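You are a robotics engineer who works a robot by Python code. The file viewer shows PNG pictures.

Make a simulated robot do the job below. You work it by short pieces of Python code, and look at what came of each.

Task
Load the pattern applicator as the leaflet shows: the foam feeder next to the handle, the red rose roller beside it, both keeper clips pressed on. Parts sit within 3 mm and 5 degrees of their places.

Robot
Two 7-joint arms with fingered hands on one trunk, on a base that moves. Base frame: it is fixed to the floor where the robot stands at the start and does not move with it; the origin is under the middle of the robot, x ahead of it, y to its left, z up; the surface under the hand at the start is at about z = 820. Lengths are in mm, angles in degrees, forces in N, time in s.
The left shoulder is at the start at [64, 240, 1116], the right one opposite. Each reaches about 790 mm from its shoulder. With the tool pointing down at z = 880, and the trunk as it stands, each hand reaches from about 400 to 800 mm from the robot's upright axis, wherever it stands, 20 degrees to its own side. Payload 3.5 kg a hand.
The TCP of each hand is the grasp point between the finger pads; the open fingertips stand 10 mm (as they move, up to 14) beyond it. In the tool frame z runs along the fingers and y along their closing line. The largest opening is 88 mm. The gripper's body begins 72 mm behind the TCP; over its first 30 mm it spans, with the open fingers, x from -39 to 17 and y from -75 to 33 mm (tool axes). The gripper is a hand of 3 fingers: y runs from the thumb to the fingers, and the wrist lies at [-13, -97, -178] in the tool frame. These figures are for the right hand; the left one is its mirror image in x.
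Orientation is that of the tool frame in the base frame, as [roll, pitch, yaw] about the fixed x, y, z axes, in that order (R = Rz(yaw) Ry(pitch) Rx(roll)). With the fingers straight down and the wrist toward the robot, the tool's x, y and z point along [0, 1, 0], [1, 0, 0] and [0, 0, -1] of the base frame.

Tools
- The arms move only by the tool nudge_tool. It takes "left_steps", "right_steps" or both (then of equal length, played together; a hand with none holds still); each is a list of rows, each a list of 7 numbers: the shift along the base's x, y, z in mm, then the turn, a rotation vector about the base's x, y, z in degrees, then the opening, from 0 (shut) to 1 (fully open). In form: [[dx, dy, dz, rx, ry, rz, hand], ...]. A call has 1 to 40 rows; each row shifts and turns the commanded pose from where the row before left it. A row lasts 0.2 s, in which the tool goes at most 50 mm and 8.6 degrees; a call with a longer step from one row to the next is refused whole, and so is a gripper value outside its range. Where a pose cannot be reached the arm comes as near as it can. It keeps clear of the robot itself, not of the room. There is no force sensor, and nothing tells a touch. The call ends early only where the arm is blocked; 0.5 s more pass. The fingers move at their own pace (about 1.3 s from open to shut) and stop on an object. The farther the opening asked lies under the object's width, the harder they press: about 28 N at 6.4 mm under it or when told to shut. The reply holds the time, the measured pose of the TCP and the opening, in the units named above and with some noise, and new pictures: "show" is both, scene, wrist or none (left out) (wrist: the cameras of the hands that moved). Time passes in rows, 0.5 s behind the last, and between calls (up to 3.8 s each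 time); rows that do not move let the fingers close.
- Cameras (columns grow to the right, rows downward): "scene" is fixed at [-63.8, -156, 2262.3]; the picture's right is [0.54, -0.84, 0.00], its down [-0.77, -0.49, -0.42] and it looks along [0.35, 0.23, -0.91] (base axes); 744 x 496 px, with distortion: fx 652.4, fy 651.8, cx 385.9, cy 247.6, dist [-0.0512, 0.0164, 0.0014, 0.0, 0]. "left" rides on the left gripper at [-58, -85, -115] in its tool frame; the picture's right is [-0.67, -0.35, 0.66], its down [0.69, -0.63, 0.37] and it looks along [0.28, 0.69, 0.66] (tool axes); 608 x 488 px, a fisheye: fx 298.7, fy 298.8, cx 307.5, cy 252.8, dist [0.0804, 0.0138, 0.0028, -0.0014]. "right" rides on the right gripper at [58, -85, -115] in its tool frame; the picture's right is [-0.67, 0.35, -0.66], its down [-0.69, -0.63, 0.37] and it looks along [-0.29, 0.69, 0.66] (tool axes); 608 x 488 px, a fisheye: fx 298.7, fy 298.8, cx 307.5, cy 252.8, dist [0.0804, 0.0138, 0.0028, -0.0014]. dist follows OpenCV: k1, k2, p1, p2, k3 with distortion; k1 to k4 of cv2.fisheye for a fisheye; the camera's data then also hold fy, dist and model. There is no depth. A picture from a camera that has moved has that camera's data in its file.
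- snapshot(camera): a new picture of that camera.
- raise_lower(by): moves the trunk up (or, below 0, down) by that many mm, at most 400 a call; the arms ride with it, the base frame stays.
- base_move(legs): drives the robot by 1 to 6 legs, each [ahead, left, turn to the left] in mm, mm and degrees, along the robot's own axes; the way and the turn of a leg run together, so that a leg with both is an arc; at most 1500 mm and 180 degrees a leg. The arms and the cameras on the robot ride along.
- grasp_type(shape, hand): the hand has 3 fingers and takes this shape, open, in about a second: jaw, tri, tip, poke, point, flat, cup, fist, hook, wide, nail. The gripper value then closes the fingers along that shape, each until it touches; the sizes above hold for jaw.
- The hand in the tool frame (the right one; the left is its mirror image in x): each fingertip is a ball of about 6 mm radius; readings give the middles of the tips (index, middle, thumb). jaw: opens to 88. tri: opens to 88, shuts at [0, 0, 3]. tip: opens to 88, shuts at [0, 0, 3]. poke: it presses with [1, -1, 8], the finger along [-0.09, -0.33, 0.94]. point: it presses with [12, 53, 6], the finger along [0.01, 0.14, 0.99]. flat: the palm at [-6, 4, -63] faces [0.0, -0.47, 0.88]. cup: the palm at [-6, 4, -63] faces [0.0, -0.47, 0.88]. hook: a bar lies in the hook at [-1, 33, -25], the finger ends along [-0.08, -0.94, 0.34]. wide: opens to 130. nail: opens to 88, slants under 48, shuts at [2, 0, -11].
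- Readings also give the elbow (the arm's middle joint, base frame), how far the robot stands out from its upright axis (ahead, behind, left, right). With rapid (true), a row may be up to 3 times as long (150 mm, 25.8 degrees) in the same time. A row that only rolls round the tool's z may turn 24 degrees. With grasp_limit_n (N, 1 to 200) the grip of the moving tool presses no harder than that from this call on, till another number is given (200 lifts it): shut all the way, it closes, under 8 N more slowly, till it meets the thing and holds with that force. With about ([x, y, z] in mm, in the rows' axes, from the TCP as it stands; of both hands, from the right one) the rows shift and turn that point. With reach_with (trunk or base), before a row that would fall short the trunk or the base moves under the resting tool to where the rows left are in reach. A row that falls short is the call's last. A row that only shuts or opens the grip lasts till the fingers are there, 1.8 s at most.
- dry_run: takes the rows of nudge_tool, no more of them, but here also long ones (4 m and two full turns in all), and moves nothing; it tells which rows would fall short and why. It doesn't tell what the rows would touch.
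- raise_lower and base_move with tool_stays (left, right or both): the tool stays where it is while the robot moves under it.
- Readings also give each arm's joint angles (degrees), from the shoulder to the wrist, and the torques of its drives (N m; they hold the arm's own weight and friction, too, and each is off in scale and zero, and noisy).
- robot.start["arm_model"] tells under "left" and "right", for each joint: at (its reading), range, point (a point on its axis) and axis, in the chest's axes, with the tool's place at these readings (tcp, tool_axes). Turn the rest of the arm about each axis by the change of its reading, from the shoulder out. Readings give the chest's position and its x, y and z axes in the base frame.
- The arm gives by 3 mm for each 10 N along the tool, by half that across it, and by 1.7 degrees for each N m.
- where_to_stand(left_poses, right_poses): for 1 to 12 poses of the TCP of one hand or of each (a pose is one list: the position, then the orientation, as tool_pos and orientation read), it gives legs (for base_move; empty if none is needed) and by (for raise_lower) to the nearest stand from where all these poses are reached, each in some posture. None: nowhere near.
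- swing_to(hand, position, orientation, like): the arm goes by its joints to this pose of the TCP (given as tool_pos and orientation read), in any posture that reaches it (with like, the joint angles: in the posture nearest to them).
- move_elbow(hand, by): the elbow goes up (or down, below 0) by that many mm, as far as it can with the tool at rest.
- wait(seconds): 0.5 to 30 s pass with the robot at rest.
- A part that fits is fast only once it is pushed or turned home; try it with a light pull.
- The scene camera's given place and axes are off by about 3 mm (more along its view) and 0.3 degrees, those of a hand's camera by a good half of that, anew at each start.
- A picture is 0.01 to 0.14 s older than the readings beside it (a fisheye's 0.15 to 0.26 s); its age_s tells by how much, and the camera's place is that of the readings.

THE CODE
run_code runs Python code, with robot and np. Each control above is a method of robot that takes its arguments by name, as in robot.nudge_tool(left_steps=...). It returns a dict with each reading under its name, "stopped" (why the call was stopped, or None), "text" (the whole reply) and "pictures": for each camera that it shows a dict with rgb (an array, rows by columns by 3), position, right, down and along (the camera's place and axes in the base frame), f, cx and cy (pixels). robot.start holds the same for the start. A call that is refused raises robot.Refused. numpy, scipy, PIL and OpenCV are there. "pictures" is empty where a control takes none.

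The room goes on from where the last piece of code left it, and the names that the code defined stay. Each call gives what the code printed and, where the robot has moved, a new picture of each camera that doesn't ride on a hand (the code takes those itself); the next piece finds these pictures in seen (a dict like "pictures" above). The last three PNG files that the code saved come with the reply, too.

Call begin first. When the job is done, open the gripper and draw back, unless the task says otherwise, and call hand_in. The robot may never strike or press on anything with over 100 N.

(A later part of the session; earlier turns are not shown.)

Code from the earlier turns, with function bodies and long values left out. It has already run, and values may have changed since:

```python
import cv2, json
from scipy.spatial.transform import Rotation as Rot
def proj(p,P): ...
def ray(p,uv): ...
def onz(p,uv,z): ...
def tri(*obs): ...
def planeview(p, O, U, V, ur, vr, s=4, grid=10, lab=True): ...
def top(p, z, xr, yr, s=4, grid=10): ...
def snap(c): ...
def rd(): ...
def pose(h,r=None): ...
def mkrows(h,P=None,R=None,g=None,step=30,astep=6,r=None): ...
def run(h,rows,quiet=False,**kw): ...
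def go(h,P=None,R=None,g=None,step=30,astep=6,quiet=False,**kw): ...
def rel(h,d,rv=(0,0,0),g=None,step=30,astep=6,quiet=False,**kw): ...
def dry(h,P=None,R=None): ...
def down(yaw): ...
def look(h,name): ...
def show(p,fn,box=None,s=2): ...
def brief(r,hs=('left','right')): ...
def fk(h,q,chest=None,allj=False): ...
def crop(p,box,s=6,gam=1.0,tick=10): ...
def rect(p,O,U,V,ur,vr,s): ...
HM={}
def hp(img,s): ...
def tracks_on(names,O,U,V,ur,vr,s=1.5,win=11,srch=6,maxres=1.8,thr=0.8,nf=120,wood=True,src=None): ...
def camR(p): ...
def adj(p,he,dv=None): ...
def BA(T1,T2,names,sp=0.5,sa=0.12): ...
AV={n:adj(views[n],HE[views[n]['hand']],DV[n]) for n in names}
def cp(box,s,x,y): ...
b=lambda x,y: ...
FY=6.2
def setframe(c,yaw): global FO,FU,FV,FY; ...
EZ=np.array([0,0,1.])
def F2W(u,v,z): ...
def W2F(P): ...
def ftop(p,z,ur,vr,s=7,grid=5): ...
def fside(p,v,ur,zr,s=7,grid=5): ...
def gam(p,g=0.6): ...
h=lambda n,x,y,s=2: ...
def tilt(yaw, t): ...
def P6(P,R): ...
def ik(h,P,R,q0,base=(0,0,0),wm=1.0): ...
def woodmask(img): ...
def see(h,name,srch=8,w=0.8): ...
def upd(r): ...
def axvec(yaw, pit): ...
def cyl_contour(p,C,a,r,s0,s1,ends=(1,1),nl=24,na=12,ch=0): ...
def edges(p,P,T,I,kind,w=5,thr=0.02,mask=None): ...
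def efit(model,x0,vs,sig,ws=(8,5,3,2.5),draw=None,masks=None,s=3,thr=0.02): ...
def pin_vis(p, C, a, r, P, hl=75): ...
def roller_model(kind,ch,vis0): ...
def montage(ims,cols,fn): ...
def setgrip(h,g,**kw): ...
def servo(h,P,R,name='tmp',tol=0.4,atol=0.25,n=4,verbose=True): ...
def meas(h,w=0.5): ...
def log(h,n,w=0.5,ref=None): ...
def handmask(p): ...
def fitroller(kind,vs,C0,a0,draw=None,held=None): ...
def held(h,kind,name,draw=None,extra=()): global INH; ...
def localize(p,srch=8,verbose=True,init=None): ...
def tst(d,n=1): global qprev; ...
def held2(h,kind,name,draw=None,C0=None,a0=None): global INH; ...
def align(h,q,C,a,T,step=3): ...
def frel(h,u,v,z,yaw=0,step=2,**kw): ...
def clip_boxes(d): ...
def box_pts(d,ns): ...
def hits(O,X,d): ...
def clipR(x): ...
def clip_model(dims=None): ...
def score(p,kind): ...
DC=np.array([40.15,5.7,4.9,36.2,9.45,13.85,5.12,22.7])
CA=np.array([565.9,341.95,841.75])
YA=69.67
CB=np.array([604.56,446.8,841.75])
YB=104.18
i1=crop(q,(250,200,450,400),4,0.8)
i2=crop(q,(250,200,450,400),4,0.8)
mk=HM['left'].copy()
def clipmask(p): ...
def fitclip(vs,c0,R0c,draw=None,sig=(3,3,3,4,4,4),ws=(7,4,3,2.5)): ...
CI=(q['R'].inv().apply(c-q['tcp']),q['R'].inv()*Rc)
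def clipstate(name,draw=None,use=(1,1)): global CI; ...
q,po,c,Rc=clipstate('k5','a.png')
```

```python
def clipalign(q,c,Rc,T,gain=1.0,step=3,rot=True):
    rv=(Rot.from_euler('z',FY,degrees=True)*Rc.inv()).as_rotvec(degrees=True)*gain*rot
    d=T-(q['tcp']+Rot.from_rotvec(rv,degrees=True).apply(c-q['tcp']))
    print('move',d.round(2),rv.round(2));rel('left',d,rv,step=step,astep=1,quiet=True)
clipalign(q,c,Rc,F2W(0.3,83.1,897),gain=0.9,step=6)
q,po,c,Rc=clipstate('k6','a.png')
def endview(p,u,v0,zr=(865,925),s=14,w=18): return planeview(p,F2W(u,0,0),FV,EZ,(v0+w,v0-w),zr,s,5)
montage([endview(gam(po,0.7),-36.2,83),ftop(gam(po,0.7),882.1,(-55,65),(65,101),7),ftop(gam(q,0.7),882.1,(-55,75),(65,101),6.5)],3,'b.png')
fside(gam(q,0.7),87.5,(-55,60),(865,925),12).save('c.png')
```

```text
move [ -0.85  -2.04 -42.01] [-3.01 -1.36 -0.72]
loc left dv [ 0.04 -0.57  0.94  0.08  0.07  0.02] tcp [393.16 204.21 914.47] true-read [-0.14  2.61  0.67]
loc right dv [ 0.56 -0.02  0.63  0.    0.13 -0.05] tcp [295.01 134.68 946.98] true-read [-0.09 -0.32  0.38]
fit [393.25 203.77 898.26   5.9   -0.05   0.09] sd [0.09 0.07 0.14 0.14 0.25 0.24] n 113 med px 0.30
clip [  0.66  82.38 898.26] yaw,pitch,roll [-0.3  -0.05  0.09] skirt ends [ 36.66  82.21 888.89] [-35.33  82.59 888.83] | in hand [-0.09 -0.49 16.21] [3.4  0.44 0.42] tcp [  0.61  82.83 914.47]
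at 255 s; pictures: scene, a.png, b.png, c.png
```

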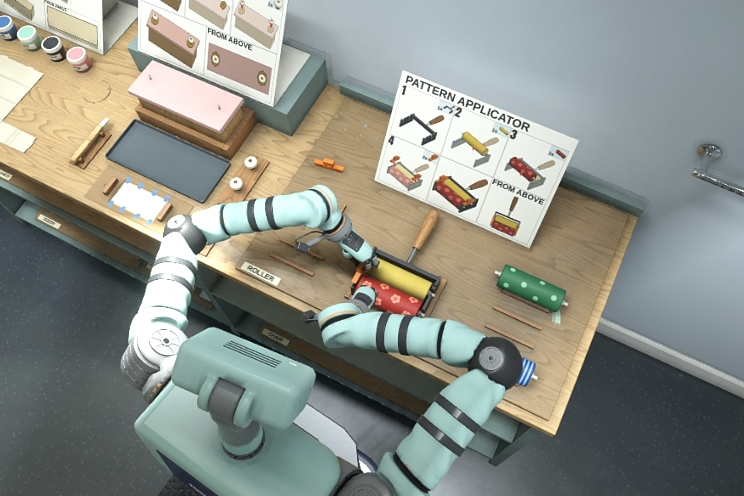

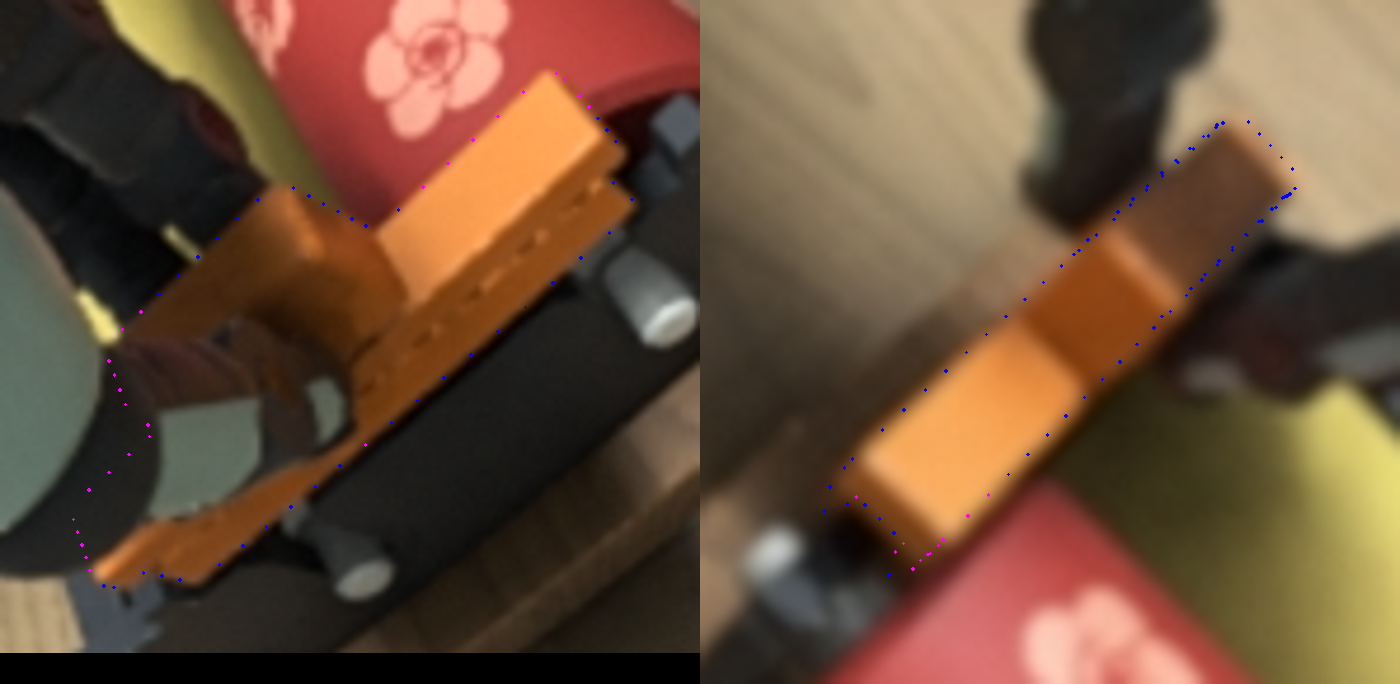

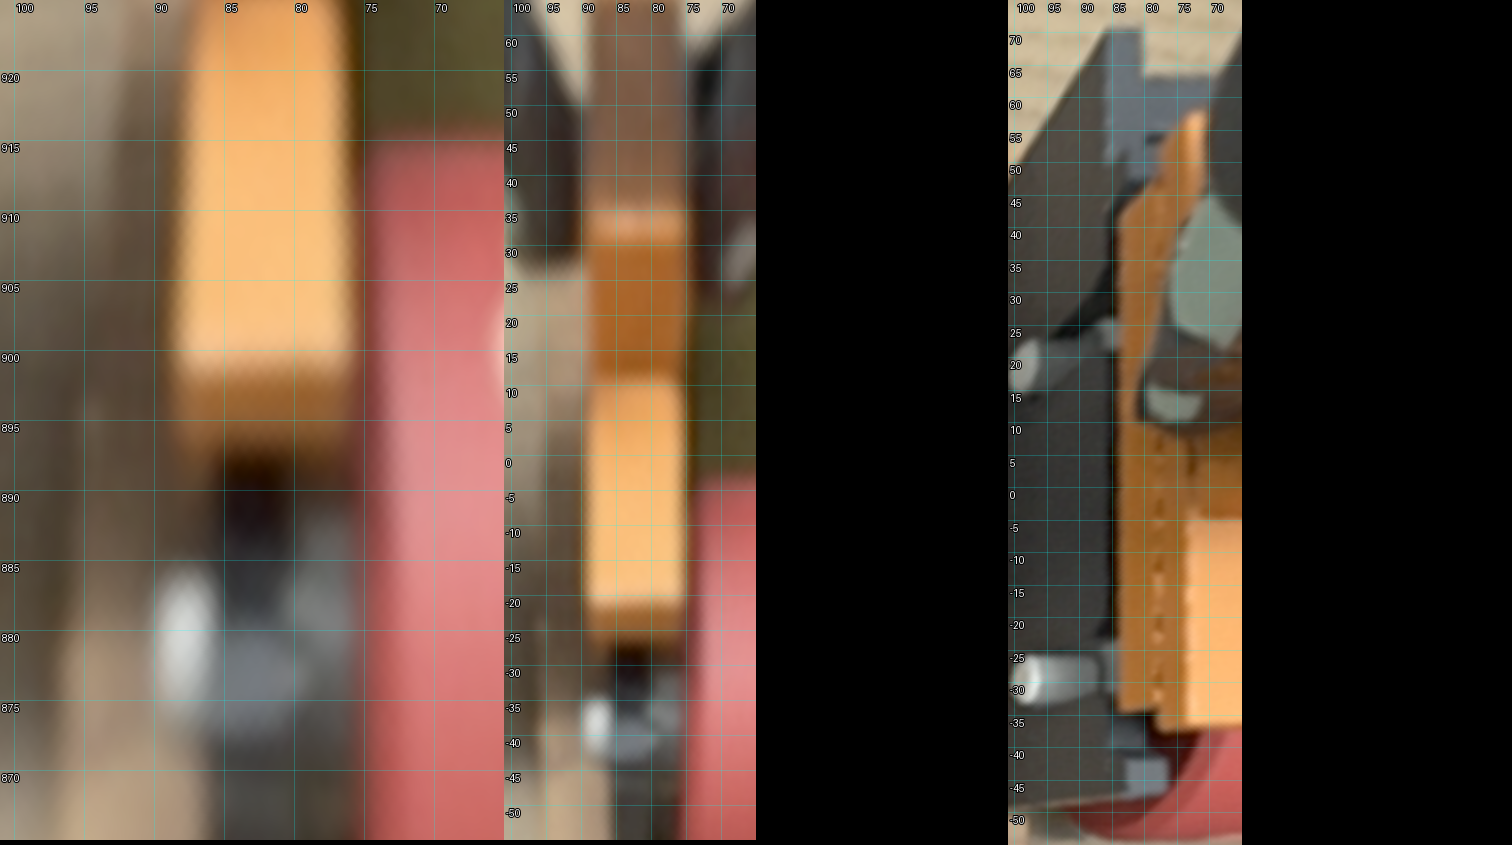

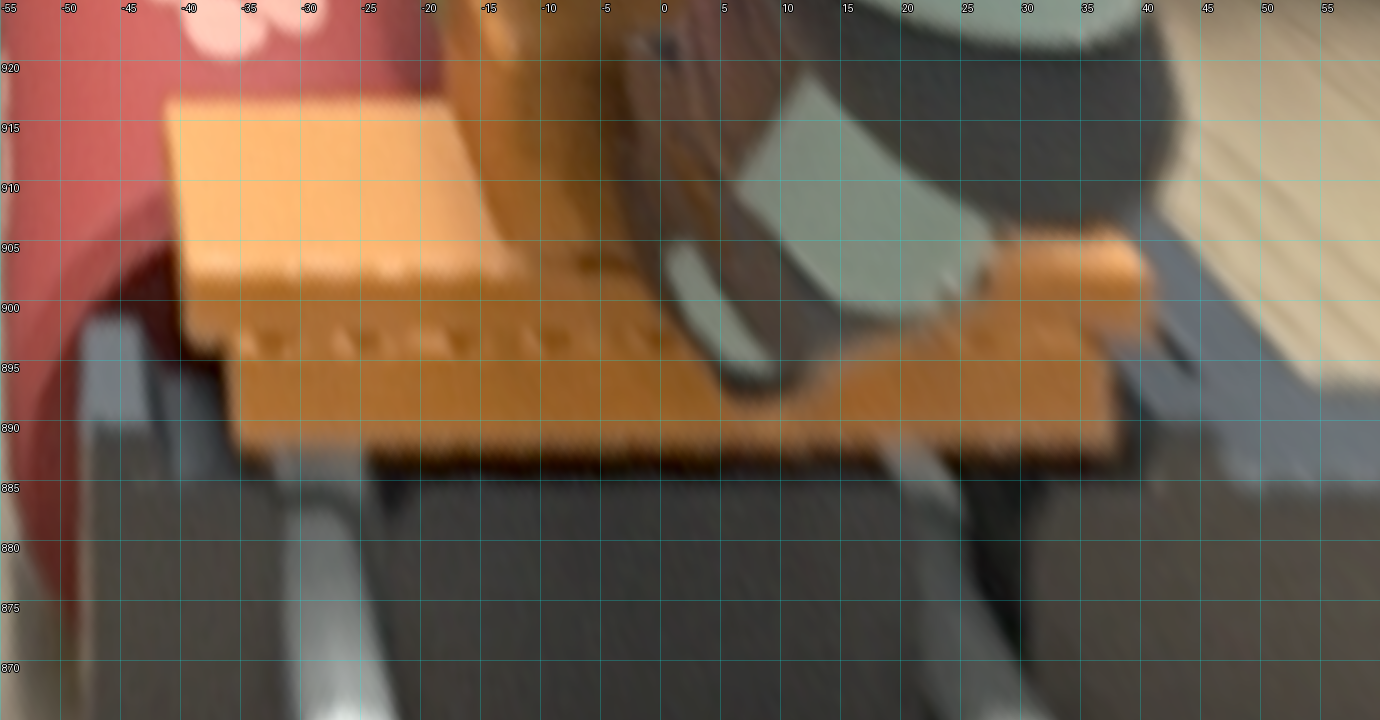

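```python
frel('left',-0.3,0.8,-5,0.3,step=1.5)
q,po,c,Rc=clipstate('k7')
ims=[fside(gam(q,0.7),88.5,(-55,60),(865,915),7),endview(gam(po,0.7),-36.2,83,(865,915),7)]
d=np.array([0.3,83.2,0])-W2F(c)
if max(abs(d[0]),abs(d[1]))>0.45:
    frel('left',d[0],d[1],0,step=1);q,po,c,Rc=clipstate('k7b')
frel('left',0,0,887.5-c[2],step=1)
q,po,c,Rc=clipstate('k8','a.png')
ims+=[fside(gam(q,0.7),88.5,(-55,60),(865,915),7),endview(gam(po,0.7),-36.2,83,(865,915),7)]
montage(ims,2,'b.png')
```

```text
loc left dv [ 0.5  -1.76  0.99  0.08 -0.06  0.19] tcp [393.54 206.01 908.56] true-read [2.24 2.71 0.16]
loc right dv [ 0.6  -0.15  0.74  0.    0.15 -0.04] tcp [295.04 134.56 947.07] true-read [-0.06 -0.44  0.47]
fit [394.51 205.03 891.59   6.76  -1.17  -0.87] sd [0.09 0.07 0.13 0.14 0.23 0.27] n 138 med px 0.43
clip [  2.04  83.5  891.59] yaw,pitch,roll [ 0.56 -1.17 -0.87] skirt ends [ 38.22  83.71 882.93] [-33.76  83.01 881.46] | in hand [ 0.73  0.1  17.01] [ 2.43 -0.74  0.75] tcp [  1.18  84.58 908.56]
loc left dv [ 0.8  -1.01 -0.85  0.07  0.13  0.11] tcp [392.15 205.02 907.97] true-read [ 1.65  3.12 -0.13]
loc right dv [ 0.56 -0.07  0.56  0.01  0.12 -0.05] tcp [295.04 134.63 946.92] true-read [-0.06 -0.37  0.32]
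fit [392.94 203.74 890.44   6.34  -0.89  -1.41] sd [0.09 0.06 0.12 0.14 0.27 0.26] n 136 med px 0.30
clip [  0.34  82.39 890.44] yaw,pitch,roll [ 0.14 -0.89 -1.41] skirt ends [ 36.48  82.24 881.61] [-35.51  82.07 880.49] | in hand [ 0.52  0.35 17.58] [ 1.86 -0.46  0.32] tcp [ -0.31  83.74 907.97]
loc left dv [-0.26 -1.43  0.15  0.08  0.02  0.06] tcp [391.31 205.51 905.26] true-read [1.61 2.51 1.26]
loc right dv [ 0.56 -0.17  0.77  0.    0.15 -0.04] tcp [294.99 134.64 947.1 ] true-read [-0.11 -0.46  0.5 ]
fit [392.24 204.18 888.44   7.02  -1.32  -2.31] sd [0.09 0.05 0.12 0.13 0.28 0.25] n 153 med px 0.38
clip [ -0.31  82.9  888.44] yaw,pitch,roll [ 0.82 -1.32 -2.31] skirt ends [ 35.9   83.04 879.88] [-36.07  82.01 878.22] | in hand [ 0.66  0.44 16.88] [ 1.03 -0.91  1.05] tcp [ -1.09  84.33 905.26]
at 261 s; pictures: scene, a.png, b.png
```

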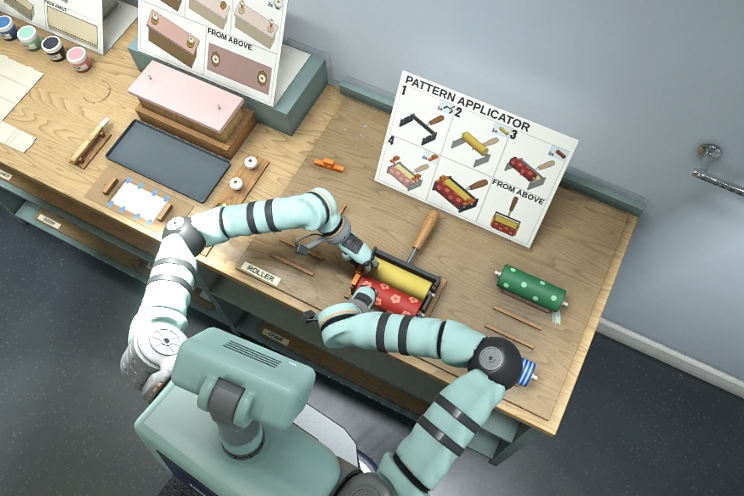

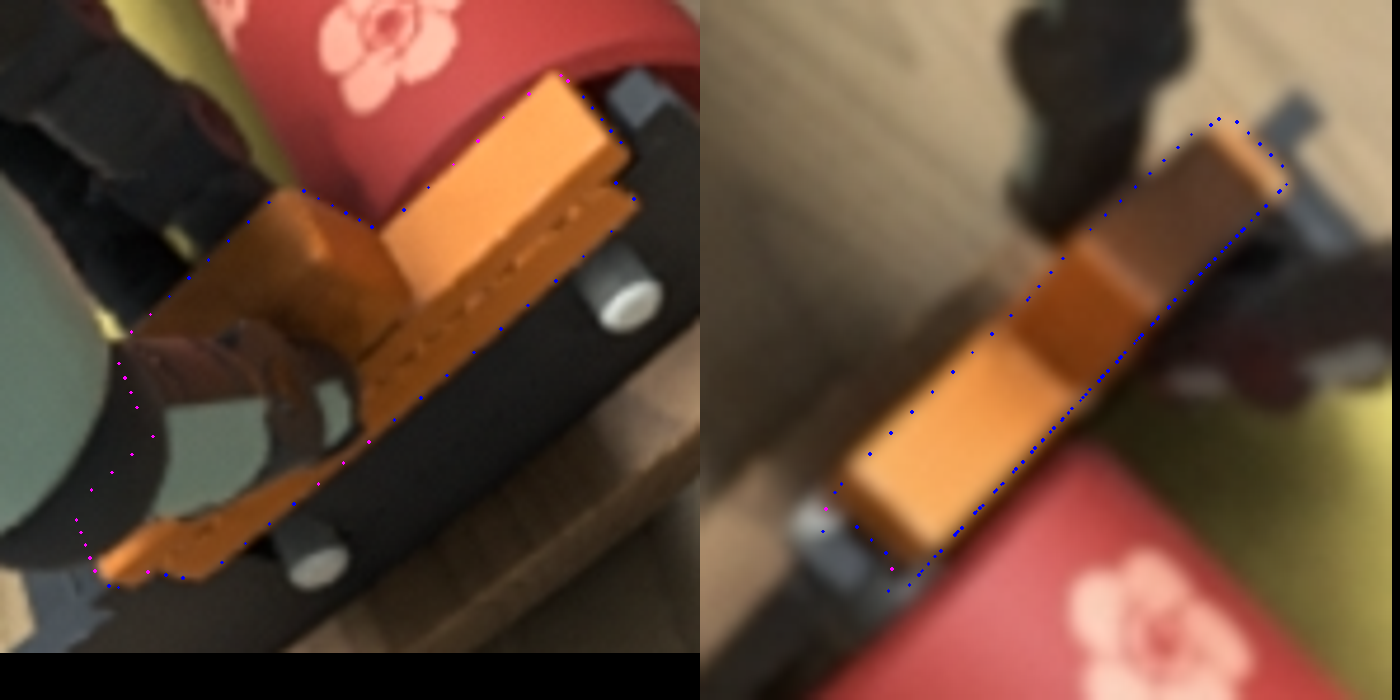

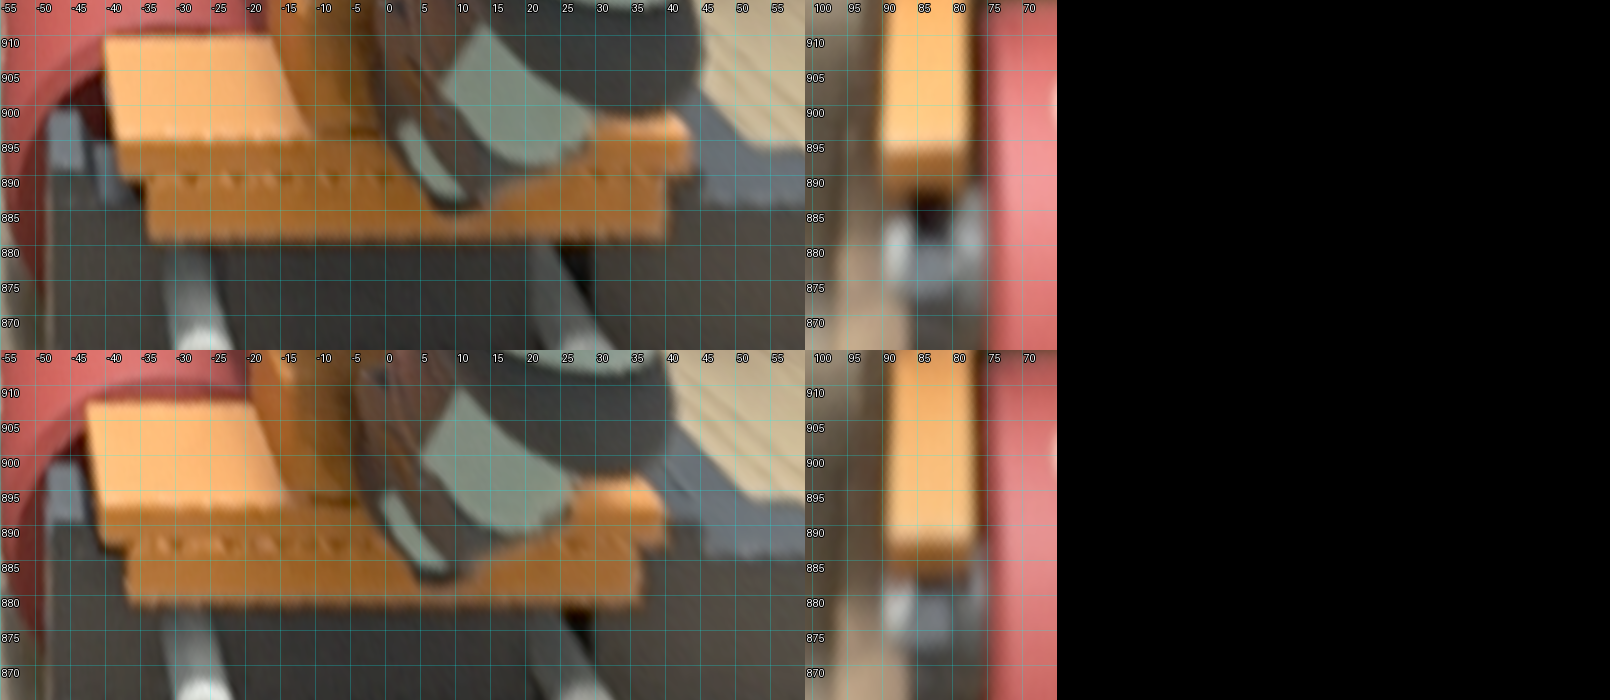

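```python
frel('left',0.8,0,-3,step=1)
q,po,c,Rc=clipstate('k9');print(rd()['left_fingertips'],rd()['left_joint torques'])
ims=[fside(gam(q,0.7),88.8,(-55,60),(860,910),9),endview(gam(po,0.7),-36.2,83,(860,910),9)]
frel('left',0,0,-3.5,step=1)
q,po,c,Rc=clipstate('k10');print(rd()['left_fingertips'],rd()['left_joint torques'])
ims+=[fside(gam(q,0.7),88.8,(-55,60),(860,910),9),endview(gam(po,0.7),-36.2,83,(860,910),9)]
montage(ims,2,'b.png')
```

```text
loc left dv [-0.24 -0.85  1.52  0.07  0.03  0.09] tcp [392.6  205.5  901.81] true-read [1.   2.1  1.61]
loc right dv [ 0.56 -0.27  0.72  0.01  0.14 -0.03] tcp [295.01 134.58 947.05] true-read [-0.09 -0.52  0.45]
fit [393.44 204.26 885.17   6.86  -0.78  -2.3 ] sd [0.08 0.06 0.12 0.13 0.28 0.23] n 155 med px 0.35
clip [  0.89  82.85 885.17] yaw,pitch,roll [ 0.66 -0.78 -2.3 ] skirt ends [ 37.02  82.89 876.27] [-34.97  82.06 875.29] | in hand [ 0.57  0.36 16.69] [ 1.03 -0.37  0.92] tcp [  0.19  84.18 901.81]
[[-3.4, 8.0, 2.7], [10.3, 8.5, 2.7], [-0.3, -11.0, 2.1]] [13.01, 4.35, 5.89, 2.1, 0.17, 0.37, -0.01]
loc left dv [ 1.6  -1.53  0.23  0.1   0.04  0.02] tcp [392.13 205.32 899.66] true-read [2.13 1.12 0.26]
loc right dv [ 0.59 -0.16  0.61  0.01  0.13 -0.04] tcp [294.96 134.66 946.97] true-read [-0.04 -0.44  0.37]
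fit [393.55 204.27 883.4    6.63  -0.43  -1.27] sd [0.08 0.06 0.12 0.13 0.29 0.27] n 160 med px 0.37
clip [  1.    82.85 883.4 ] yaw,pitch,roll [ 0.43 -0.43 -1.27] skirt ends [ 37.07  82.91 874.27] [-34.92  82.37 873.74] | in hand [ 1.16  0.26 16.31] [2.04 0.05 0.65] tcp [ -0.29  84.05 899.66]
[[-3.4, 8.0, 2.7], [10.3, 8.5, 2.7], [0.2, -11.0, 2.4]] [11.72, 3.95, 4.47, 2.13, 0.2, 0.05, -0.01]
at 265 s; pictures: scene, b.png
```

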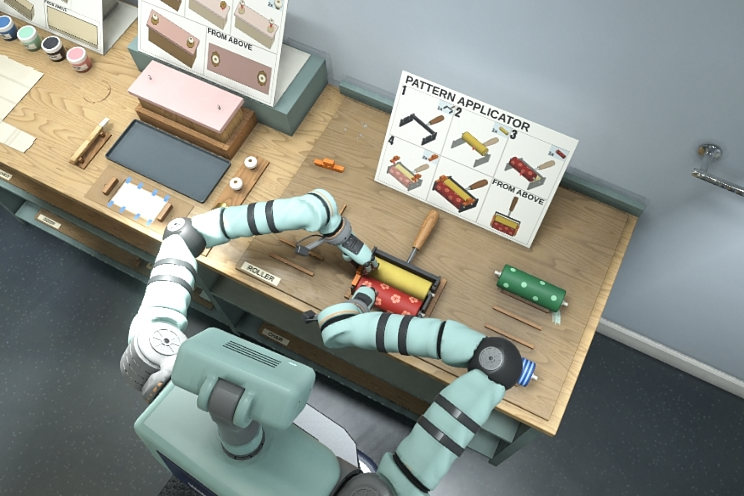

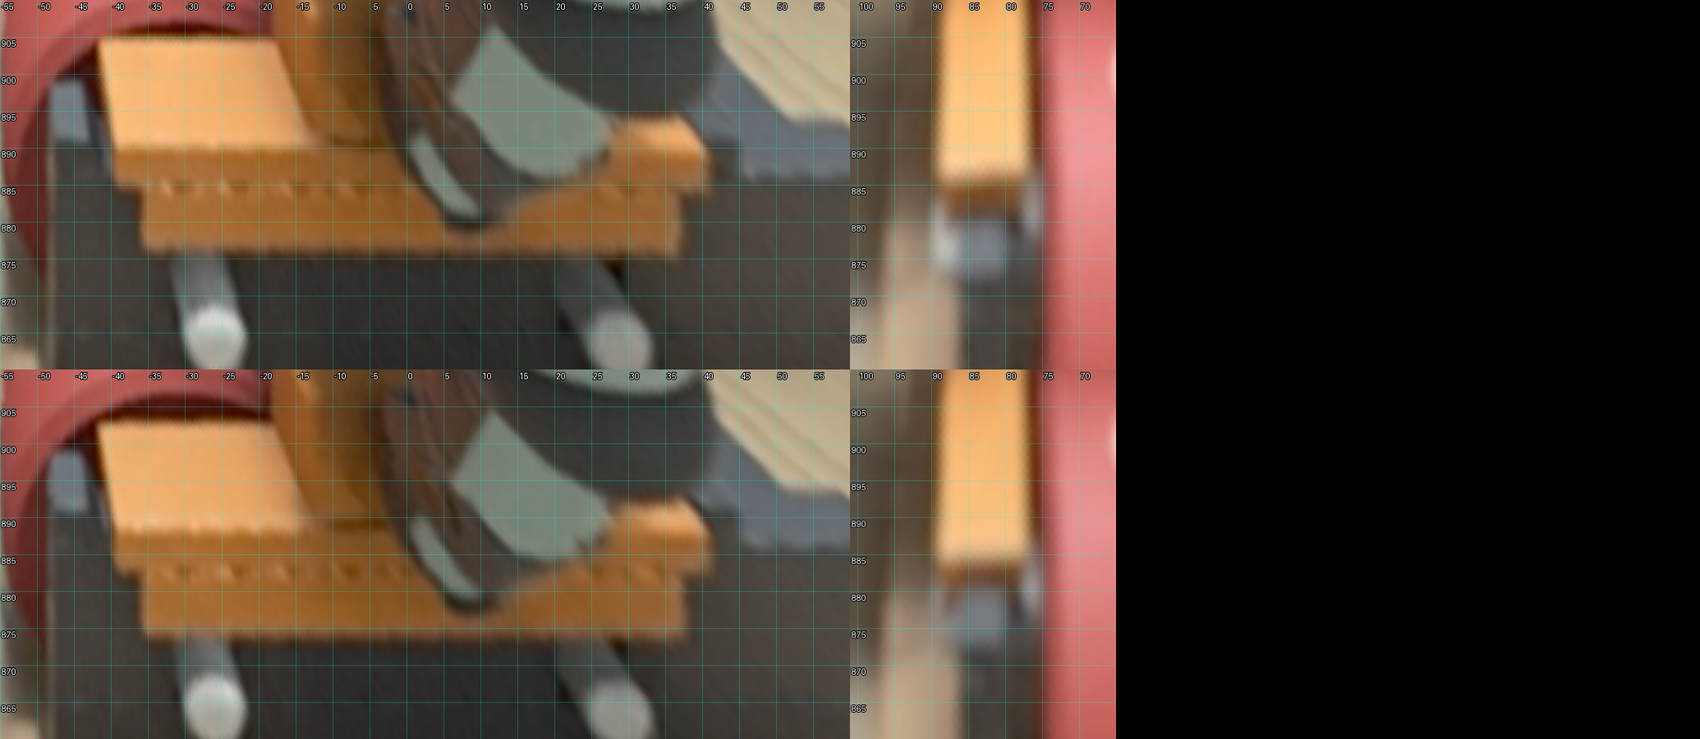

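```python
ims=[]
for k in range(2):
    frel('left',0,0,-2.5,step=0.8)
    q,po,c,Rc=clipstate('k11_%d'%k);print(rd()['left_fingertips'],rd()['left_joint torques'])
    ims+=[fside(gam(q,0.7),88.8,(-55,60),(860,910),9),endview(gam(po,0.7),-36.2,83,(860,910),9)]
montage(ims,2,'b.png')
```

```text
loc left dv [ 1.56 -1.48  0.19  0.1   0.04  0.01] tcp [392.   205.25 899.32] true-read [2.1  1.15 0.32]
loc right dv [ 0.52 -0.04  0.71  0.01  0.14 -0.04] tcp [294.79 134.77 947.07] true-read [-0.11 -0.33  0.37]
fit [393.5  204.34 883.39   6.72  -0.46  -1.36] sd [0.08 0.06 0.12 0.13 0.27 0.27] n 162 med px 0.44
clip [  0.96  82.92 883.39] yaw,pitch,roll [ 0.52 -0.46 -1.36] skirt ends [ 37.04  83.02 874.28] [-34.96  82.37 873.7 ] | in hand [ 1.24  0.13 15.98] [1.98 0.06 0.72] tcp [ -0.43  83.99 899.32]
[[-3.4, 8.0, 2.7], [10.3, 8.5, 2.7], [0.2, -11.0, 2.4]] [10.55, 3.46, 3.53, 2.3, 0.21, -0.08, -0.02]
loc left dv [ 0.04 -1.68  0.65  0.01 -0.02  0.05] tcp [392.22 205.36 898.85] true-read [1.22 2.96 0.45]
loc right dv [-0.39 -0.84  0.34  0.01  0.08  0.01] tcp [294.55 134.75 947.06] true-read [-0.05 -0.25  0.26]
fit [393.44 204.36 883.39   6.66  -0.35  -1.27] sd [0.08 0.06 0.13 0.13 0.28 0.29] n 160 med px 0.35
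clip [  0.9   82.95 883.39] yaw,pitch,roll [ 0.46 -0.35 -1.27] skirt ends [ 36.96  83.03 874.21] [-35.04  82.45 873.78] | in hand [ 0.95  0.2  15.51] [2.15 0.22 0.71] tcp [ -0.2   84.07 898.85]
[[-3.4, 8.0, 2.7], [10.3, 8.5, 2.7], [0.2, -11.0, 2.4]] [9.06, 3.6, 2.32, 1.39, -0.23, -0.39, -0.07]
at 268 s; pictures: scene, b.png
```

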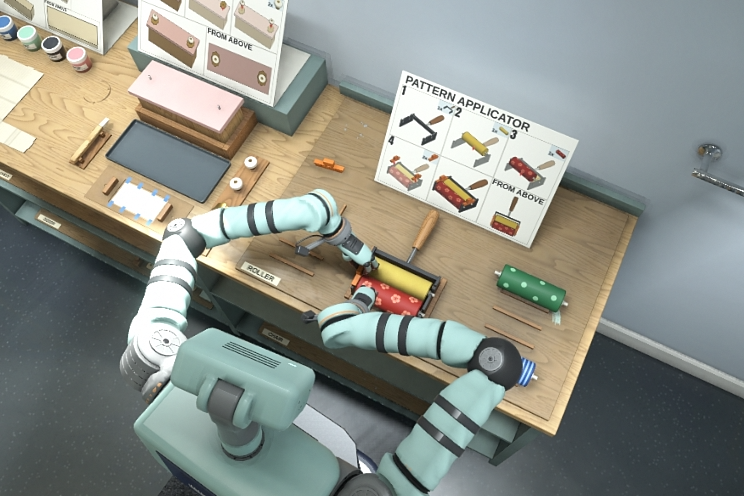

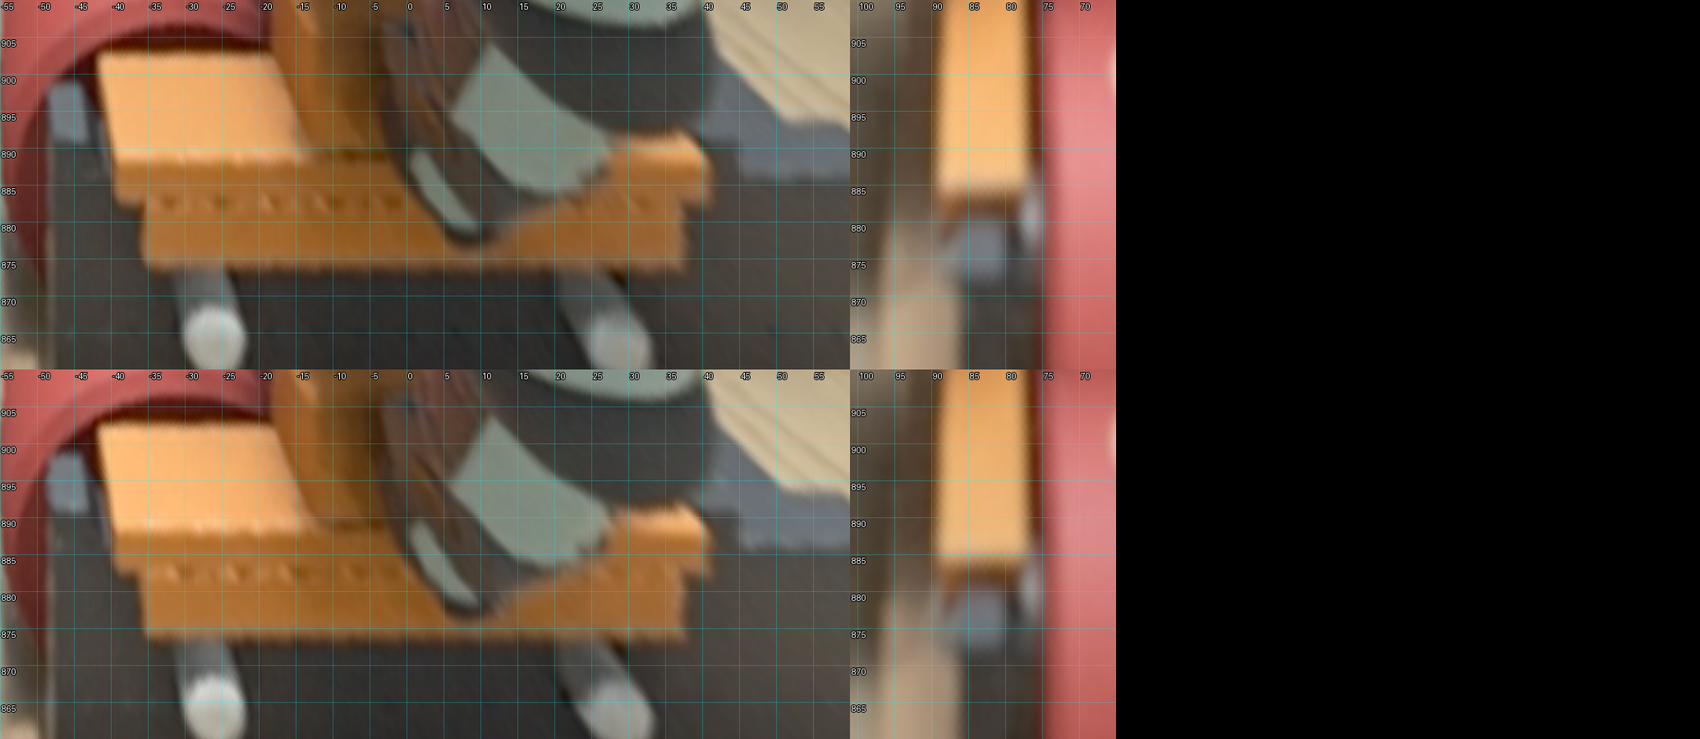

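```python
frel('left',0,0,-2.5,step=0.8)
q,po,c,Rc=clipstate('k12');print(rd()['left_fingertips'],rd()['left_joint torques'])
ims=[fside(gam(q,0.7),88.8,(-55,75),(835,910),6.5)]
frel('left',0,0,8.5,step=1.5)
q,po,c,Rc=clipstate('k13');print(rd()['left_fingertips'],rd()['left_joint torques'])
ims+=[fside(gam(q,0.7),88.8,(-55,75),(835,910),6.5)]
frel('left',0,0,3.5,step=0.7)
q,po,c,Rc=clipstate('k14');print(rd()['left_fingertips'],rd()['left_joint torques'])
ims+=[fside(gam(q,0.7),88.8,(-55,75),(835,910),6.5)]
montage(ims,2,'b.png')
```

```text
loc left dv [ 0.31  1.12 -0.71  0.02  0.15  0.04] tcp [392.14 205.22 898.31] true-read [1.54 2.02 0.51]
loc right dv [-0.45 -1.08  0.34  0.03  0.09  0.03] tcp [294.32 134.74 947.17] true-read [-0.08  0.74 -0.23]
fit [393.51 204.25 883.31   6.68  -0.56  -1.22] sd [0.07 0.06 0.12 0.13 0.29 0.25] n 160 med px 0.38
clip [  0.96  82.83 883.31] yaw,pitch,roll [ 0.48 -0.56 -1.22] skirt ends [ 37.05  82.94 874.26] [-34.94  82.33 873.56] | in hand [ 1.08  0.2  15.05] [2.25 0.05 0.69] tcp [ -0.29  83.95 898.31]
[[-3.2, 8.7, 2.8], [10.3, 8.5, 2.7], [0.2, -11.0, 2.4]] [6.86, 3.02, 0.58, 1.28, -0.29, -0.68, -0.08]
loc left dv [ 0.42 -1.52 -0.33 -0.01  0.04  0.04] tcp [392.65 205.54 899.94] true-read [1.15 1.94 0.54]
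loc right dv [-0.43 -1.04  0.29  0.02  0.08  0.03] tcp [295.01 134.6  947.09] true-read [-0.29 -0.    0.29]
fit [393.51 204.13 883.33   6.62  -0.39  -1.18] sd [0.08 0.06 0.13 0.13 0.31 0.27] n 160 med px 0.38
clip [  0.95  82.71 883.33] yaw,pitch,roll [ 0.42 -0.39 -1.18] skirt ends [ 37.01  82.78 874.18] [-34.98  82.26 873.69] | in hand [ 0.57  0.54 16.67] [2.11 0.06 0.65] tcp [  0.25  84.21 899.94]
[[-3.2, 8.7, 2.8], [8.8, 8.9, 3.2], [0.0, -11.4, 2.4]] [13.35, 4.36, 6.28, 2.05, 0.11, 0.32, -0.05]
loc left dv [ 0.88 -0.72  1.06  0.04  0.09  0.14] tcp [392.59 205.02 902.45] true-read [1.29 3.22 0.45]
loc right dv [-0.42 -0.41  0.16 -0.    0.06  0.01] tcp [295.2  134.52 947.07] true-read [-0.3   0.02  0.57]
fit [393.41 203.94 885.91   6.55  -0.35  -0.36] sd [0.08 0.07 0.12 0.14 0.25 0.25] n 141 med px 0.36
clip [  0.83  82.53 885.91] yaw,pitch,roll [ 0.35 -0.35 -0.36] skirt ends [ 36.89  82.7  876.73] [-35.11  82.26 876.29] | in hand [ 0.57  0.21 16.58] [2.9  0.08 0.57] tcp [  0.13  83.69 902.45]
[[-3.2, 8.7, 2.8], [10.1, 9.2, 2.6], [0.0, -11.4, 2.4]] [14.33, 4.41, 6.99, 2.45, 0.33, 0.47, 0.01]
at 275 s; pictures: scene, b.png
```

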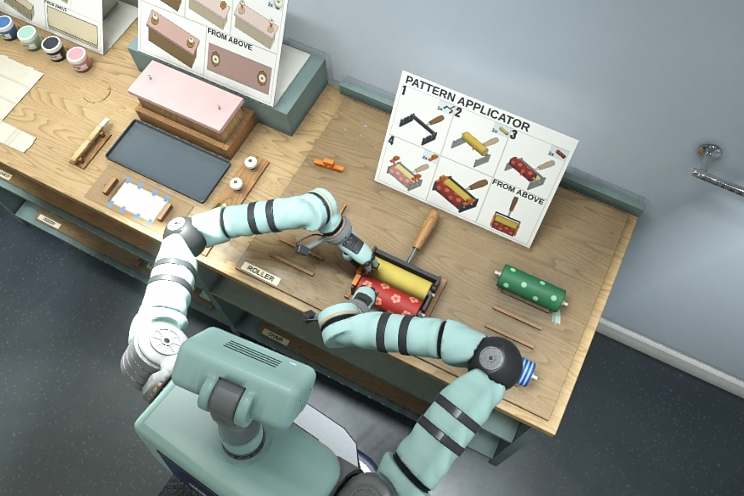

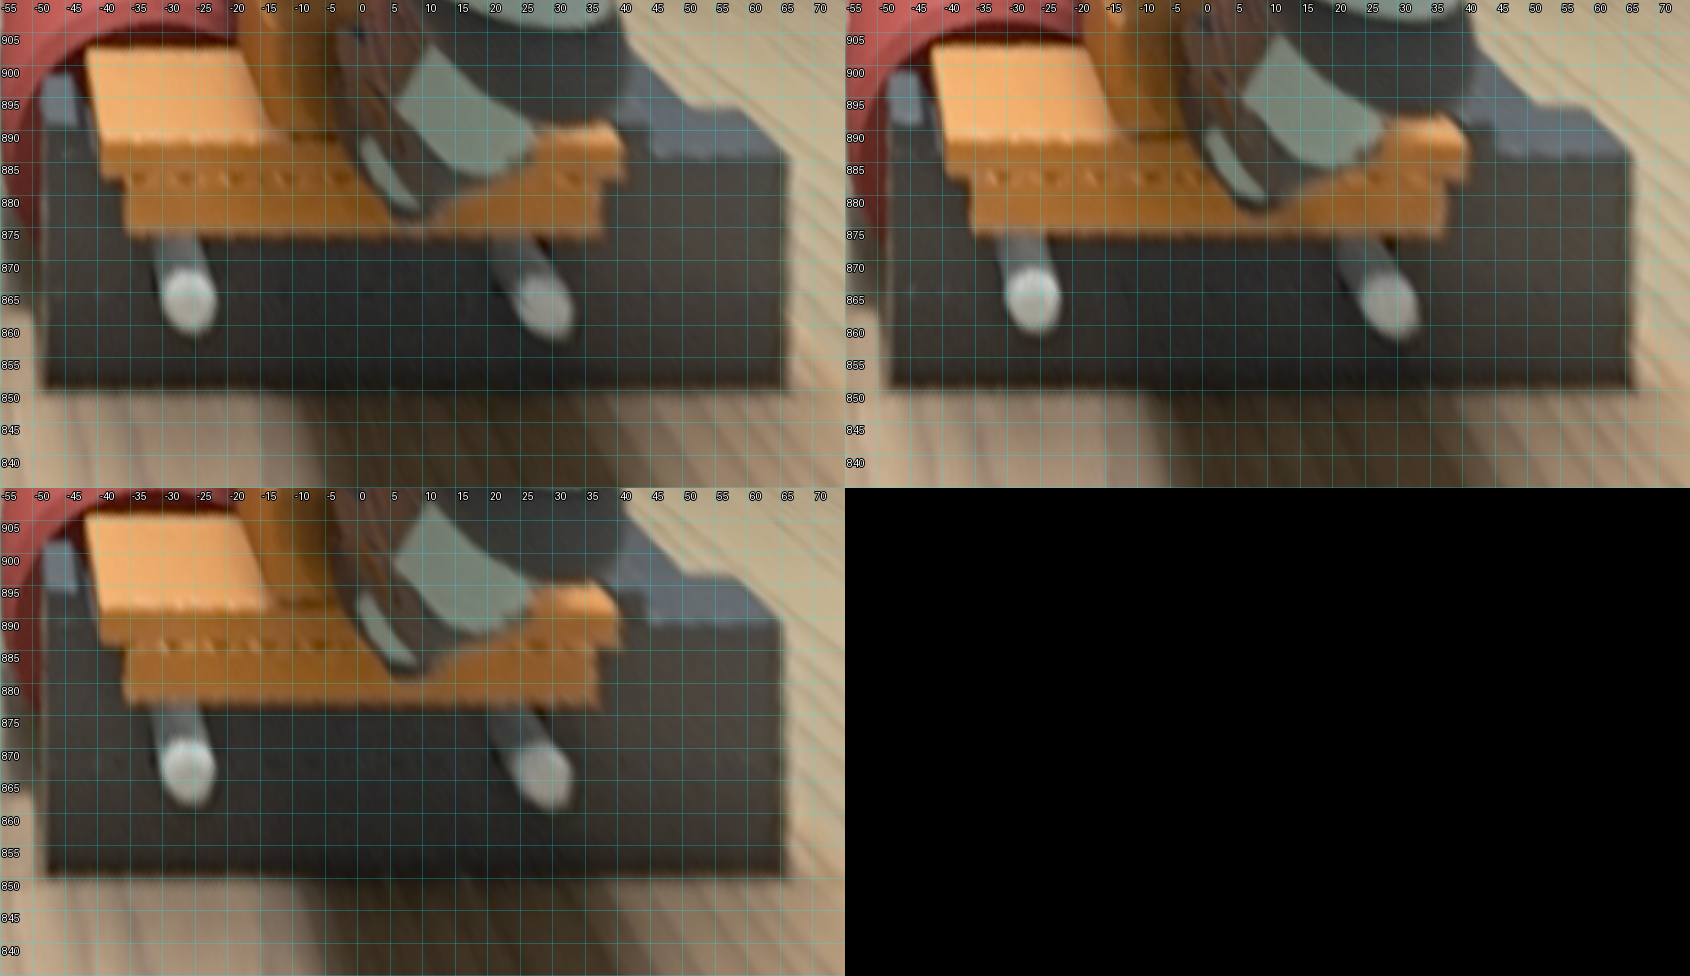

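```python
frel('left',0,0,-4.2,step=0.7)
setgrip('left',0.25)
rel('left',[0,0,30],step=5,quiet=True)
q=see('left','k15');i1=fside(gam(q,0.7),88.8,(-55,75),(835,910),6.5)
rel('left',[0,0,45],step=12,quiet=True)
go('right',F2W(-105,-141,945),down(6.2),step=20)
po=see('right','k16')
montage([i1,ftop(gam(po),882.1,(-55,80),(-100,-65),6)],2,'a.png')
dry('left',CB+[0,0,110],down(YB-90))
go('left',CB+[0,0,110],down(YB-90),g=0.3,step=20,astep=5)
dry('left',CB+[0,0,16],down(YB-90))
```

```text
gap 22.0 [[-4.7, 16.2, 2.5], [9.1, 16.6, 3.2], [-0.9, -18.0, 1.7]]
loc left dv [ 1.27 -0.6   0.01  0.08  0.08  0.13] tcp [391.69 205.32 929.79] true-read [1.19 2.12 1.09]
right joints allow a turn about the tool's z of: [40.0, -140.0]
right [313.0, -31.3, 945.2] [-179.8, 0.1, 95.9] gap 19.1 q [96.4, 73.3, -84.2, 140.9, 79.9, -88.2, 117.4] elb [173.4, -327.5, 1191.7]
loc right dv [-0.04  0.1   1.05  0.06  0.    0.08] tcp [312.67 -31.13 945.8 ] true-read [ 0.67 -0.53 -0.6 ]
every row is in reach
left fingertips at the last pose, as now bent (base frame): [[622.0, 445.0, 948.0], [619.0, 459.0, 948.0], [587.0, 441.0, 949.0]]
left joints allow a turn about the tool's z of: [50.0, -50.0]
left [602.1, 446.0, 950.1] [-179.8, -0.2, 104.2] gap 26.5 q [79.5, 52.8, -52.0, 60.4, 78.7, -80.2, 62.2] elb [225.0, 513.5, 1102.1]
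every row is in reach
left fingertips at the last pose, as now bent (base frame): [[625.0, 447.0, 856.0], [622.0, 461.0, 856.0], [587.0, 443.0, 857.0]]
at 289 s; pictures: scene, a.png
```

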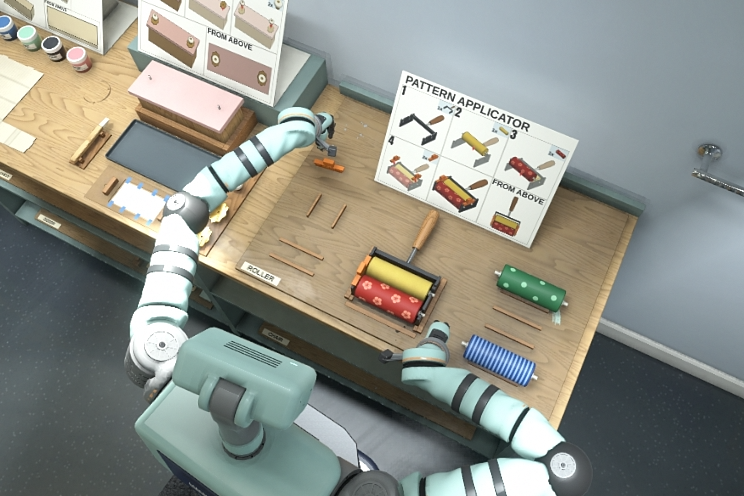

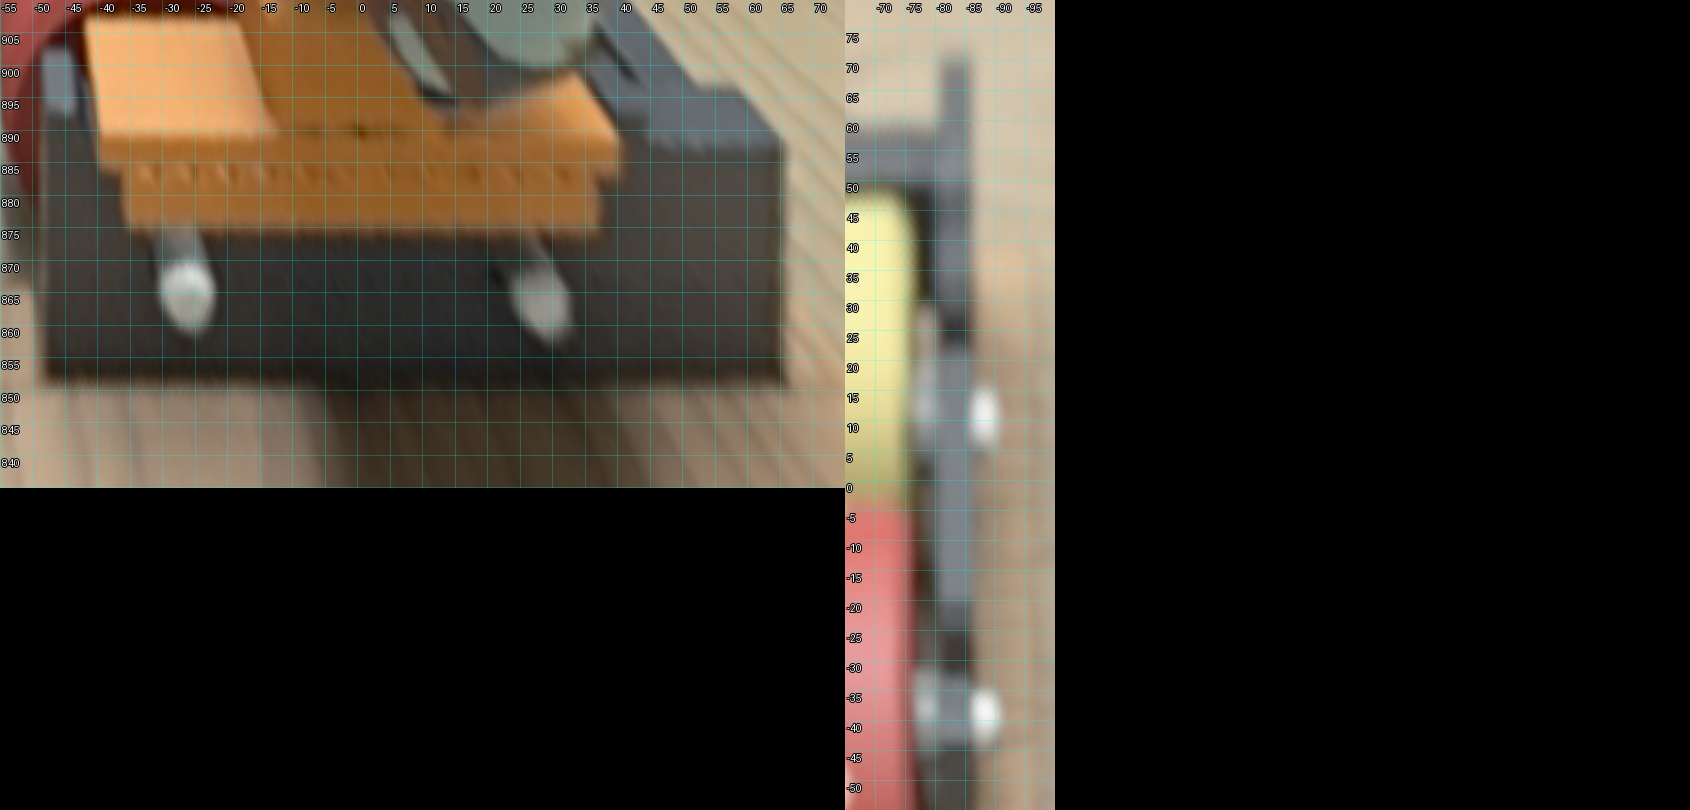

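```python
rel('left',CB+[0,0,46]-pose('left')[0]-[0.5,1.3,0],step=12,quiet=True)
q=servo('left',CB+[0,0,45],down(YB-90),'m1',tol=0.6,atol=0.4,n=3)
x=efit(clip_model(DC),[*CB,YB,0,0],[q],[3,3,.05,3,.01,.01],masks=[handmask(q)],ws=(4,3,2.5))
rel('left',[0,0,-28],step=5,quiet=True)
q=servo('left',CB+[0,0,16.7],down(YB-90),'m2',tol=0.6,atol=0.4,n=3)
setgrip('left',0.0,grasp_limit_n=15)
rel('left',[0,0,40],step=6,quiet=True);print(rd()['left_fingertips'],rd()['left_finger_gap'])
q=see('left','m4');show(q,'b.png')
c,Rc=fitclip([q],q['tcp']+[-0.3,0,-16.7],Rot.from_euler('z',YB,degrees=True),'a.png')
CI=(q['R'].inv().apply(c-q['tcp']),q['R'].inv()*Rc);print(CI[0],(Rot.from_euler('x',180,degrees=True)*CI[1]).as_rotvec(degrees=True).round(2))
```

```text
err [-1.02  0.65 -3.07] [-0.23 -0.01 -0.12] bias [0.8 0.7 0.3]
 err [-0.07 -0.5   0.19] [-0.25  0.02 -0.13] bias [-0.2 -0.4  1. ]
fit [604.69 446.91 841.75 104.42   0.    -0.  ] sd [0.07 0.08 0.05 0.23 0.01 0.01] n 40 med px 0.07
 err [0.5  0.91 0.6 ] [-0.37 -0.01 -0.37] bias [1.2 0.1 1.3]
 err [-0.1  -1.42  0.25] [0.27 0.04 0.43] bias [ 0.1 -1.4  0.4]
 err [ 0.01  0.76 -0.88] [ 0.13  0.08 -0.29] bias [ 1.3 -2.   1.2]
gap 6.9 [[-4.1, 9.0, 1.8], [10.2, 9.9, 2.9], [0.2, -10.1, 1.8]]
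[[-3.1, 9.2, 2.7], [9.7, 9.1, 2.3], [0.2, -10.1, 1.8]] 6.6
loc left dv [ 0.38  0.7  -0.67 -0.04 -0.11 -0.  ] tcp [605.35 446.01 899.38] true-read [ 0.95 -0.69  2.08]
fit [606.11 446.89 882.17 106.15   1.28   2.37] sd [0.22 0.17 0.41 0.27 0.41 0.4 ] n 45 med px 0.12
[ 0.73107735  0.92510241 17.2085258 ] [2.43 1.09 1.82]
at 301 s; pictures: scene, b.png, a.png
```

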